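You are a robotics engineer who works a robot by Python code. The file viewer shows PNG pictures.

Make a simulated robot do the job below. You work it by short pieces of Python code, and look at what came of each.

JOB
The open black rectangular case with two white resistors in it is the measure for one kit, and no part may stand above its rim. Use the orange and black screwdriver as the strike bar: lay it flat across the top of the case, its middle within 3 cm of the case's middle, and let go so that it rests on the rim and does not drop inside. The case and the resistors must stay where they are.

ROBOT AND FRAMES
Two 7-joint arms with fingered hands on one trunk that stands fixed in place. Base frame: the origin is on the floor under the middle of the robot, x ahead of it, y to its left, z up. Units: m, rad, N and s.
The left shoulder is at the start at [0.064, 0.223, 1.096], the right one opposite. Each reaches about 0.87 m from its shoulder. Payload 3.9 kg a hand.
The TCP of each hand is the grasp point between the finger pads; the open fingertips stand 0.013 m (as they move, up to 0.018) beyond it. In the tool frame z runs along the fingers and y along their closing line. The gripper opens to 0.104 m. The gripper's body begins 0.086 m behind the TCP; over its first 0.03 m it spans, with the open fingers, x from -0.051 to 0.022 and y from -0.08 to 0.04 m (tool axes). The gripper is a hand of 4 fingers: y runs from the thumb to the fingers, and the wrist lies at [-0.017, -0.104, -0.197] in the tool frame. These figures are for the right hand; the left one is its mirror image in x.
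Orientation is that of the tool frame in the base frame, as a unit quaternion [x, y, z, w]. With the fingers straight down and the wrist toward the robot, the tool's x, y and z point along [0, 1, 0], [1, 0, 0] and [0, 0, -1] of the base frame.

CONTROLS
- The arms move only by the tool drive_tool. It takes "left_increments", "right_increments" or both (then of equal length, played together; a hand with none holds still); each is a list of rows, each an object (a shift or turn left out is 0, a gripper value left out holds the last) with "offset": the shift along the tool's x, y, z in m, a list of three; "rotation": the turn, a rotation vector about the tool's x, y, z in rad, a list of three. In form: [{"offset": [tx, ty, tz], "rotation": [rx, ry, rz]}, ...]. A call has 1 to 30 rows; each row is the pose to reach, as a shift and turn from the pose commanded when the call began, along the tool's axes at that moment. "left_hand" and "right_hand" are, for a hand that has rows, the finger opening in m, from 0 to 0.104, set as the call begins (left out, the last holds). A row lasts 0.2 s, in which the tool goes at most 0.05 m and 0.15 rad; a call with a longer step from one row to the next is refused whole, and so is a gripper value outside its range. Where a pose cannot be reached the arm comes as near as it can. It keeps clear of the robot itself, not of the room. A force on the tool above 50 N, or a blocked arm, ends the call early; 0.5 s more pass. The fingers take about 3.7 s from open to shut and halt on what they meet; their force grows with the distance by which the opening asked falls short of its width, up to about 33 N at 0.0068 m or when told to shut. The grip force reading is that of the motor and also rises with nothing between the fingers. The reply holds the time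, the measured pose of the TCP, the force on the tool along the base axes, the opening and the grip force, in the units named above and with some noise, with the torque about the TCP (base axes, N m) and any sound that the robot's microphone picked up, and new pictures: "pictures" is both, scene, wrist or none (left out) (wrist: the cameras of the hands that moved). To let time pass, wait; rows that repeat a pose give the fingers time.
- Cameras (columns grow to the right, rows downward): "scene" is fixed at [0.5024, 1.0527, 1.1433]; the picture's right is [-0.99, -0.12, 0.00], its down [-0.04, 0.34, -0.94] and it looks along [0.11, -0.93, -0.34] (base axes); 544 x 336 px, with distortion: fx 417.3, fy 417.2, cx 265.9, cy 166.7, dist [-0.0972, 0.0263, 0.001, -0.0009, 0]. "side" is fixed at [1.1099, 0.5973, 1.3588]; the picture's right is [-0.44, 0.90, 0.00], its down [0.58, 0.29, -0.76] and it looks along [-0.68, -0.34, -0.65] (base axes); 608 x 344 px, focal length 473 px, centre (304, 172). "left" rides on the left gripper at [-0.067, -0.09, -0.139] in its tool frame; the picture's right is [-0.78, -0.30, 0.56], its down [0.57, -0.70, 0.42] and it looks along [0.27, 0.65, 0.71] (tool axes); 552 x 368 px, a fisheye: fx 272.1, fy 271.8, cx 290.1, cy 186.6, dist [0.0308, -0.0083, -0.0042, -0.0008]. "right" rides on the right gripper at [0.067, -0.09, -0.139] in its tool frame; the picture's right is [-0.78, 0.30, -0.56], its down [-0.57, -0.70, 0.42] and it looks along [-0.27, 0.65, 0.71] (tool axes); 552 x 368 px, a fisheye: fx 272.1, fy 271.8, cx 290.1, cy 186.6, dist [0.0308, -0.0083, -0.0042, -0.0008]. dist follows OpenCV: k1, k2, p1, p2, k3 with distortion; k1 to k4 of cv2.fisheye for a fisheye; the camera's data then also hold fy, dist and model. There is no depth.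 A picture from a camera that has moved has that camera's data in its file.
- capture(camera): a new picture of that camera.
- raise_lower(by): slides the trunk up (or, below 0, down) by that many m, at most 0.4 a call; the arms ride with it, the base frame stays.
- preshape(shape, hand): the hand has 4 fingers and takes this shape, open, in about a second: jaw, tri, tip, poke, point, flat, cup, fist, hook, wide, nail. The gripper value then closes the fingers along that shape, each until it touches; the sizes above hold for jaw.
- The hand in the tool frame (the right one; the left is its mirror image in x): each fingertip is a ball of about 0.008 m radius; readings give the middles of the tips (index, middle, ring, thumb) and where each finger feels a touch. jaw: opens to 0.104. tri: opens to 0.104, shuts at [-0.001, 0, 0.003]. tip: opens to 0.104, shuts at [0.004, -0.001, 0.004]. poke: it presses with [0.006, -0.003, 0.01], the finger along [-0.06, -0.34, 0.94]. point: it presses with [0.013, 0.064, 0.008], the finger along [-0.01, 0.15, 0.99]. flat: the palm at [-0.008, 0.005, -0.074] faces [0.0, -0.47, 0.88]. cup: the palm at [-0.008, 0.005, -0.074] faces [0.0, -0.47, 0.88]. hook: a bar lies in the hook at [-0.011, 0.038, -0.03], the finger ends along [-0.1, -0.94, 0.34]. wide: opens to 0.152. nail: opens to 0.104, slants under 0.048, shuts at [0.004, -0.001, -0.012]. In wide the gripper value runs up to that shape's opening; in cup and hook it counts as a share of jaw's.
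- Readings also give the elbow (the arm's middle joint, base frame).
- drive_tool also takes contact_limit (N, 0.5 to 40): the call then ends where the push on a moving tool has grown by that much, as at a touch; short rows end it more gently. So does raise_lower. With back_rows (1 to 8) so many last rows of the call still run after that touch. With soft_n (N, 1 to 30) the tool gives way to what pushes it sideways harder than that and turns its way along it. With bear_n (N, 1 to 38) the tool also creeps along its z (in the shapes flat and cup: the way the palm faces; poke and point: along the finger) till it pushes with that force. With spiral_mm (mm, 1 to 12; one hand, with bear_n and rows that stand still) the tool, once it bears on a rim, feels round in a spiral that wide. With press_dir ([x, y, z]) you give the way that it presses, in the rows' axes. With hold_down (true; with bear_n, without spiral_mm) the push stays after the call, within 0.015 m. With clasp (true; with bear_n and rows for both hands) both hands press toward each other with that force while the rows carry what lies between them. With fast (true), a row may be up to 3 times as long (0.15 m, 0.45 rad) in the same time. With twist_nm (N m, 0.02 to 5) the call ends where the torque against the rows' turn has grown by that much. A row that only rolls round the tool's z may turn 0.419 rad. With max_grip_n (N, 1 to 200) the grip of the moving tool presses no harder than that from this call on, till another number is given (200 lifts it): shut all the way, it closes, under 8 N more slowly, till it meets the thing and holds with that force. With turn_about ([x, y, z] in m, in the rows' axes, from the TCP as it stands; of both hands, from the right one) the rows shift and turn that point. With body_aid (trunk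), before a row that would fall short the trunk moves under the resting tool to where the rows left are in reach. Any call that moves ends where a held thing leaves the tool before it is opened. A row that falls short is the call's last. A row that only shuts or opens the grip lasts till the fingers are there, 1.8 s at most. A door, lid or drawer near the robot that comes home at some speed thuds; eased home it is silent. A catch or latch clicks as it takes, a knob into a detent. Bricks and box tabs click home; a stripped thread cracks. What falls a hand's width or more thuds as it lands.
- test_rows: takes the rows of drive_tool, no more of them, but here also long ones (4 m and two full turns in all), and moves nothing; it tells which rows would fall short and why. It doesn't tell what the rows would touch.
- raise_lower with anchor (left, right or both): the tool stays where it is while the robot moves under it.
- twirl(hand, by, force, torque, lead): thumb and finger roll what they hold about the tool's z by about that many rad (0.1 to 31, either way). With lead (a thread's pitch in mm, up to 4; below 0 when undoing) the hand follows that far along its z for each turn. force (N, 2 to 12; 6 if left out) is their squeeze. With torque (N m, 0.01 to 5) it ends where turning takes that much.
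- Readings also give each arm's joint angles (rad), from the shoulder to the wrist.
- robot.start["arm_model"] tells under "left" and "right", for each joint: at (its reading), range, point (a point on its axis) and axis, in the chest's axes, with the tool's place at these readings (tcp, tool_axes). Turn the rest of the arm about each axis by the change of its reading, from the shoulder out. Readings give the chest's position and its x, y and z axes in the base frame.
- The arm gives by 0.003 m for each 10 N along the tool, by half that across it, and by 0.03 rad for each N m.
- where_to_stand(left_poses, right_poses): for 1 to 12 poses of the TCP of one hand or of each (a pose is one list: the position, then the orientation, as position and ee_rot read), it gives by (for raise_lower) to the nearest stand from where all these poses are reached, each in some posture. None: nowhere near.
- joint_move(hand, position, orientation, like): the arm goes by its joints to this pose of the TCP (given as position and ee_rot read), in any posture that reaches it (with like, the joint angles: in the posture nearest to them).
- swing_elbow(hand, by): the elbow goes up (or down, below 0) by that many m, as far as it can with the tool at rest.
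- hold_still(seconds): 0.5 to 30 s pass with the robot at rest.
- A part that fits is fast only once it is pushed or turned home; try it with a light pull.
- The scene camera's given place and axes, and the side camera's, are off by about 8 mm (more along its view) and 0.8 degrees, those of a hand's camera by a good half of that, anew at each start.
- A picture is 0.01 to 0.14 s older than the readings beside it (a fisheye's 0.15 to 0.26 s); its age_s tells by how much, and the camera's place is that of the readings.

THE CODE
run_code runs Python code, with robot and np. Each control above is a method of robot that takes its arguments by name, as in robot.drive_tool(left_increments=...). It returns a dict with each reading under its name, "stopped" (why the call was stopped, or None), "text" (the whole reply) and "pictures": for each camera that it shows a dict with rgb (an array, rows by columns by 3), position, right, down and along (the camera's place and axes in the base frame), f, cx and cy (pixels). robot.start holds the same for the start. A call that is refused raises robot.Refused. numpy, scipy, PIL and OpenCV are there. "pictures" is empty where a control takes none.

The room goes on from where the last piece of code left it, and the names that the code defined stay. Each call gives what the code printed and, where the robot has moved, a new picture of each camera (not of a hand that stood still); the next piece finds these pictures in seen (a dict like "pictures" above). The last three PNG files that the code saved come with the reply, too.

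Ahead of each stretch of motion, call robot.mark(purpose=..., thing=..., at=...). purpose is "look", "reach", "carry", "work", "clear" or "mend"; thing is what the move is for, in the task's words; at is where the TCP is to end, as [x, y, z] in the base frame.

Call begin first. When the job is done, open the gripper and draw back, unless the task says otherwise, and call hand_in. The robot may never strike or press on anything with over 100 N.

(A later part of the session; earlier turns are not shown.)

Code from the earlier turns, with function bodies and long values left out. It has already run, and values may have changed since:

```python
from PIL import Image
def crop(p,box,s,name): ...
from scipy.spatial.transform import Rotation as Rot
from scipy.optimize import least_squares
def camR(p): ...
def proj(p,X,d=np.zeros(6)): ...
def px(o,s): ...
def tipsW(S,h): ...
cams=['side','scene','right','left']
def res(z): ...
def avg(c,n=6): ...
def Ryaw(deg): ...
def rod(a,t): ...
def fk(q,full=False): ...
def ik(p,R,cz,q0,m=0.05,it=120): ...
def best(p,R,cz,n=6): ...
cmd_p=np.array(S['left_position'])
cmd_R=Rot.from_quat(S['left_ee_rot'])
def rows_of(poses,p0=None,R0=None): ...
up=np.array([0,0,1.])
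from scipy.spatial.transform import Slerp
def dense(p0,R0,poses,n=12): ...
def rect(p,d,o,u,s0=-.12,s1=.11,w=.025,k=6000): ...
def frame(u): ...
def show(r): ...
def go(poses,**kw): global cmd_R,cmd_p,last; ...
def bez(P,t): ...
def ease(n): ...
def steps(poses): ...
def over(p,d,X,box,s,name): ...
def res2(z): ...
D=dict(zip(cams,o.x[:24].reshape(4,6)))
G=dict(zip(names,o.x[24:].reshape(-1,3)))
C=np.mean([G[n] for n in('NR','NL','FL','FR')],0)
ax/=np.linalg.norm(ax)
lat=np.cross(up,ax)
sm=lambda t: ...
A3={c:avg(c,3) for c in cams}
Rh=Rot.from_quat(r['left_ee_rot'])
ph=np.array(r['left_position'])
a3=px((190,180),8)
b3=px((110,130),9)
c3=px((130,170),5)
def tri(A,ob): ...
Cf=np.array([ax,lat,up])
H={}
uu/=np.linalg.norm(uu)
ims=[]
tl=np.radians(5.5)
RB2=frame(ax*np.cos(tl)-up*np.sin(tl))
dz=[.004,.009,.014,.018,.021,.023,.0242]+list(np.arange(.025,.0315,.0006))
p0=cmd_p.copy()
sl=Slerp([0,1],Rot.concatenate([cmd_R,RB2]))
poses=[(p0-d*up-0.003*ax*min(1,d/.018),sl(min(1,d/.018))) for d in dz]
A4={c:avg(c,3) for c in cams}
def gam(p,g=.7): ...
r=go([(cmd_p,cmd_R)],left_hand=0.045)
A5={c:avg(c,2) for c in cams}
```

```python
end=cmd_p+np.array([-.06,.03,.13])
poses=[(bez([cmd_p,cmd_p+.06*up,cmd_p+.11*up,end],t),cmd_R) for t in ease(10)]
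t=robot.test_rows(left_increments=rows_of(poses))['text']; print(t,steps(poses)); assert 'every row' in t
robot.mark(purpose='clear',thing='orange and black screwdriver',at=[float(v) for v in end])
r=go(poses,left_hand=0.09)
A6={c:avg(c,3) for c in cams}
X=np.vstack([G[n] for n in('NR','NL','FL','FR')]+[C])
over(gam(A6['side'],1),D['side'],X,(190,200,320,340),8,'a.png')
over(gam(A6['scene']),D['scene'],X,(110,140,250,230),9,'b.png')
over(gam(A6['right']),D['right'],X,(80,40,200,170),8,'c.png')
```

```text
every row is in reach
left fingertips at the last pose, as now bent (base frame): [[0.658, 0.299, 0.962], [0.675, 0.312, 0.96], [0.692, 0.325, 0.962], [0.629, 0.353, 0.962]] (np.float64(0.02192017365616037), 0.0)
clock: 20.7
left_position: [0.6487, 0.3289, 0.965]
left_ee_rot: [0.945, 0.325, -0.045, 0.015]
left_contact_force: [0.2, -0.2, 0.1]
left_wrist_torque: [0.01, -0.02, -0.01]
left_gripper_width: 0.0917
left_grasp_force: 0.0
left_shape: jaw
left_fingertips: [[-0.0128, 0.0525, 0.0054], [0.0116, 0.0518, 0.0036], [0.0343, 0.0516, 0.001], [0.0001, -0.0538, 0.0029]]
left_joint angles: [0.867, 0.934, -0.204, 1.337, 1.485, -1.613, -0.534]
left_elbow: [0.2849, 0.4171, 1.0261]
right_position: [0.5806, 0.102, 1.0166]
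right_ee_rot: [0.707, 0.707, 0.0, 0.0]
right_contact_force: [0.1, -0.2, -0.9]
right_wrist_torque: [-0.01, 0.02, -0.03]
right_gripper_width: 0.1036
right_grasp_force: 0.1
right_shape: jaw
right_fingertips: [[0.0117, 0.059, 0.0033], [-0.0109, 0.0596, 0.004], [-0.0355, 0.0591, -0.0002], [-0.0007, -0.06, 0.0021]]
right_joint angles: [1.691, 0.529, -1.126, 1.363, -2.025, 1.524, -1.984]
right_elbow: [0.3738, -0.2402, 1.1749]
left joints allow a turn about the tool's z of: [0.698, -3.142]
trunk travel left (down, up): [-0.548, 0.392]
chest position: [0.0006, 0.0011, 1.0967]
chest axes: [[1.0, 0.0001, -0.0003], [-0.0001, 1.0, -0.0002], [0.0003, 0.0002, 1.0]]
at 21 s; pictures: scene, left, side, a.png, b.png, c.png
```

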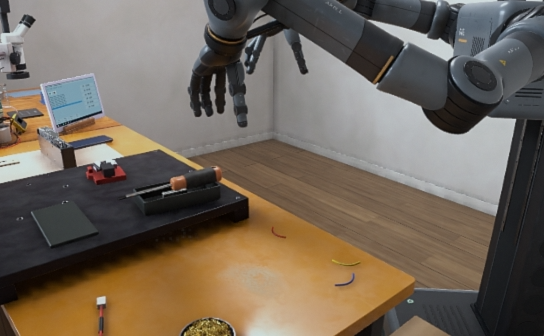

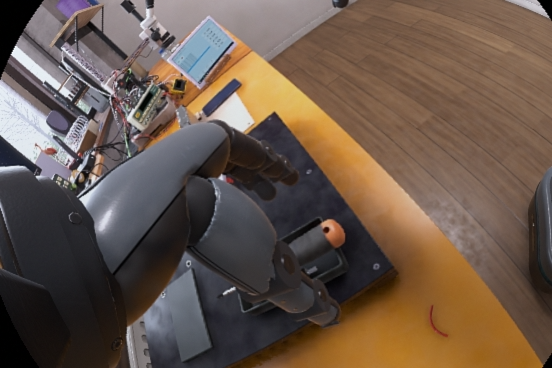

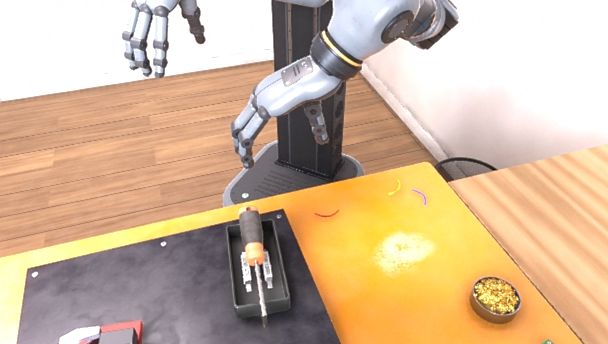

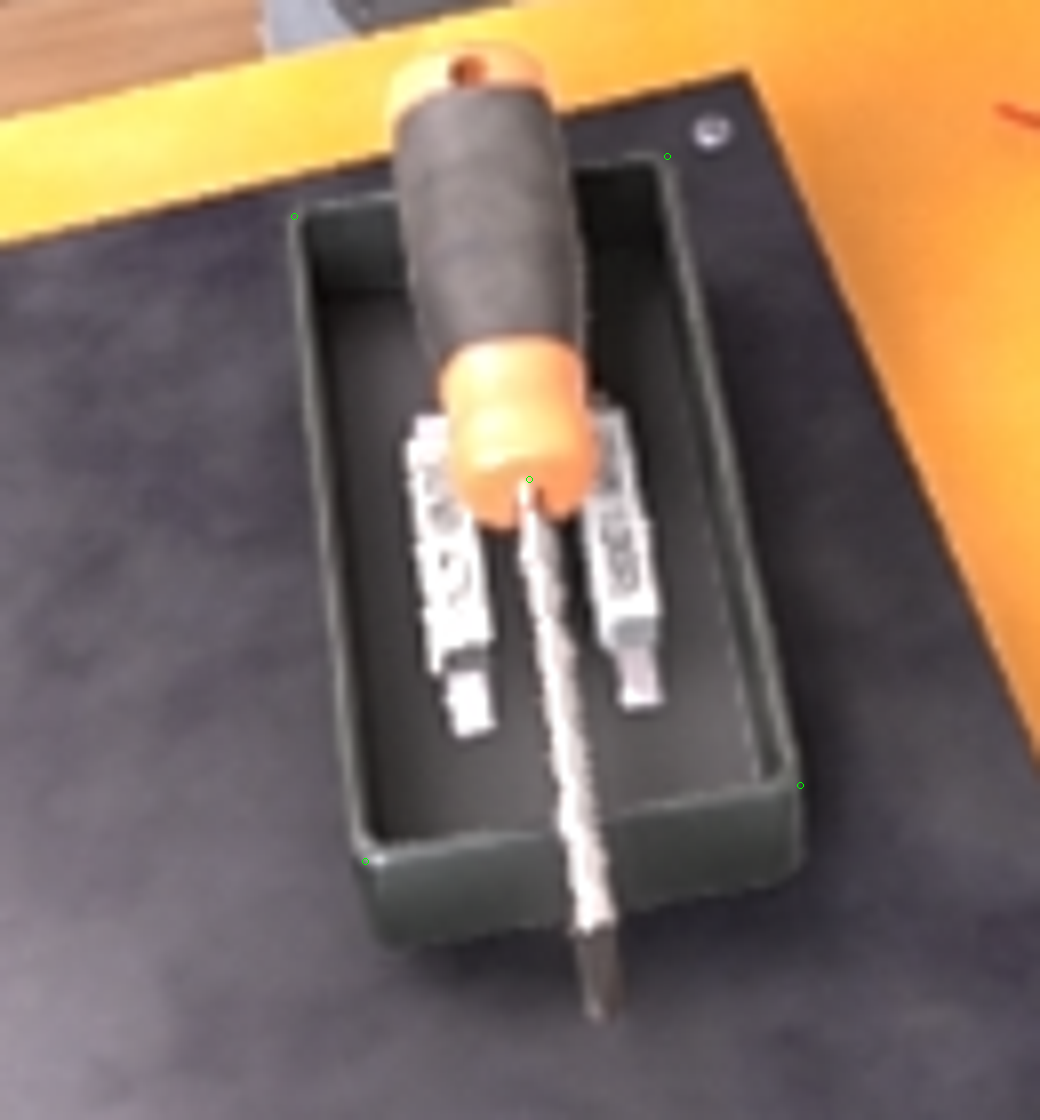

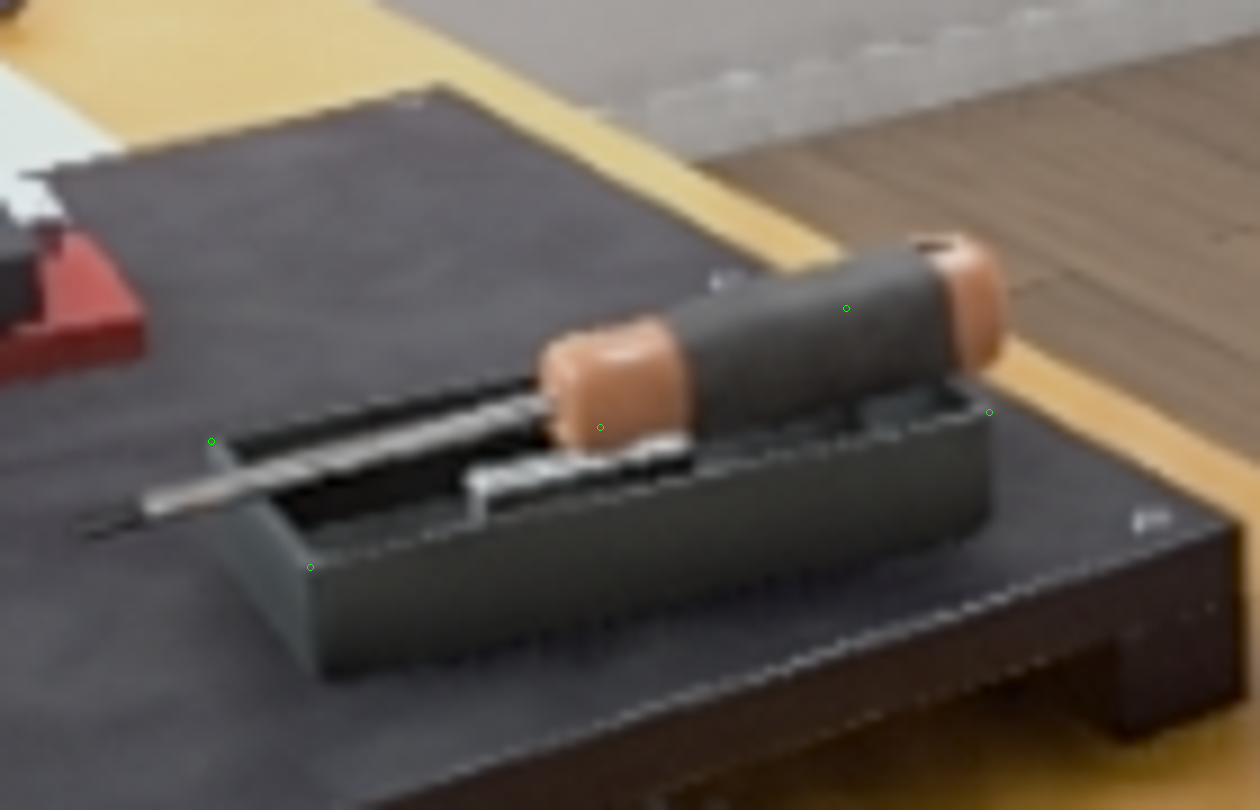

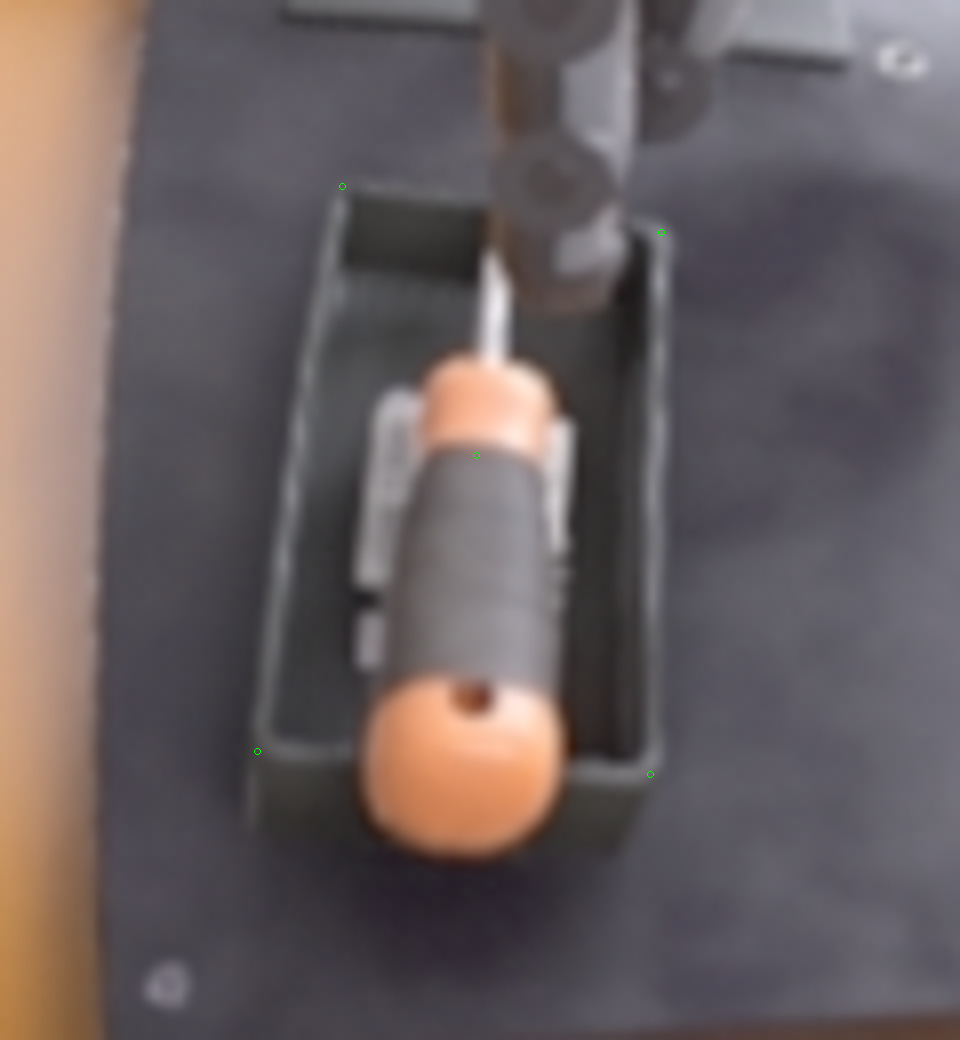

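```python
a6=px((190,200),8); b6=px((110,140),9); c6=px((80,40),8)
F={}
for n,ob in dict(tip=dict(side=a6(603,1020),scene=b6(78,532)),sh=dict(side=a6(531,492),scene=b6(553,405)),hole=dict(side=a6(467,71),scene=b6(932,247),right=c6(472,697))).items():
    F[n],e=tri(A6,ob); print(n,Cf@(F[n]-C),e.round(1))
w=F['tip']-F['sh']; w/=np.linalg.norm(w)
print('middle',Cf@(F['tip']-w*0.1015-C),'tilt',np.degrees(np.arcsin(w[2])))
```

```text
tip [ 0.1101 -0.0022  0.0008] [-0.1 -0.2 -0.3  0.3]
sh [ 0.0095 -0.0004  0.0076] [ 0.   0.2  0.2 -0.2]
hole [-0.0786  0.0001  0.0261] [ 0.3  0.2 -0.1 -0.3  0.2  0.2]
middle [ 0.0088 -0.0003  0.0076] tilt -3.8615066151502533
at 21 s; pictures: none, as the robot has not moved
```

Request:
hand_in()

```text
Handed in.
```

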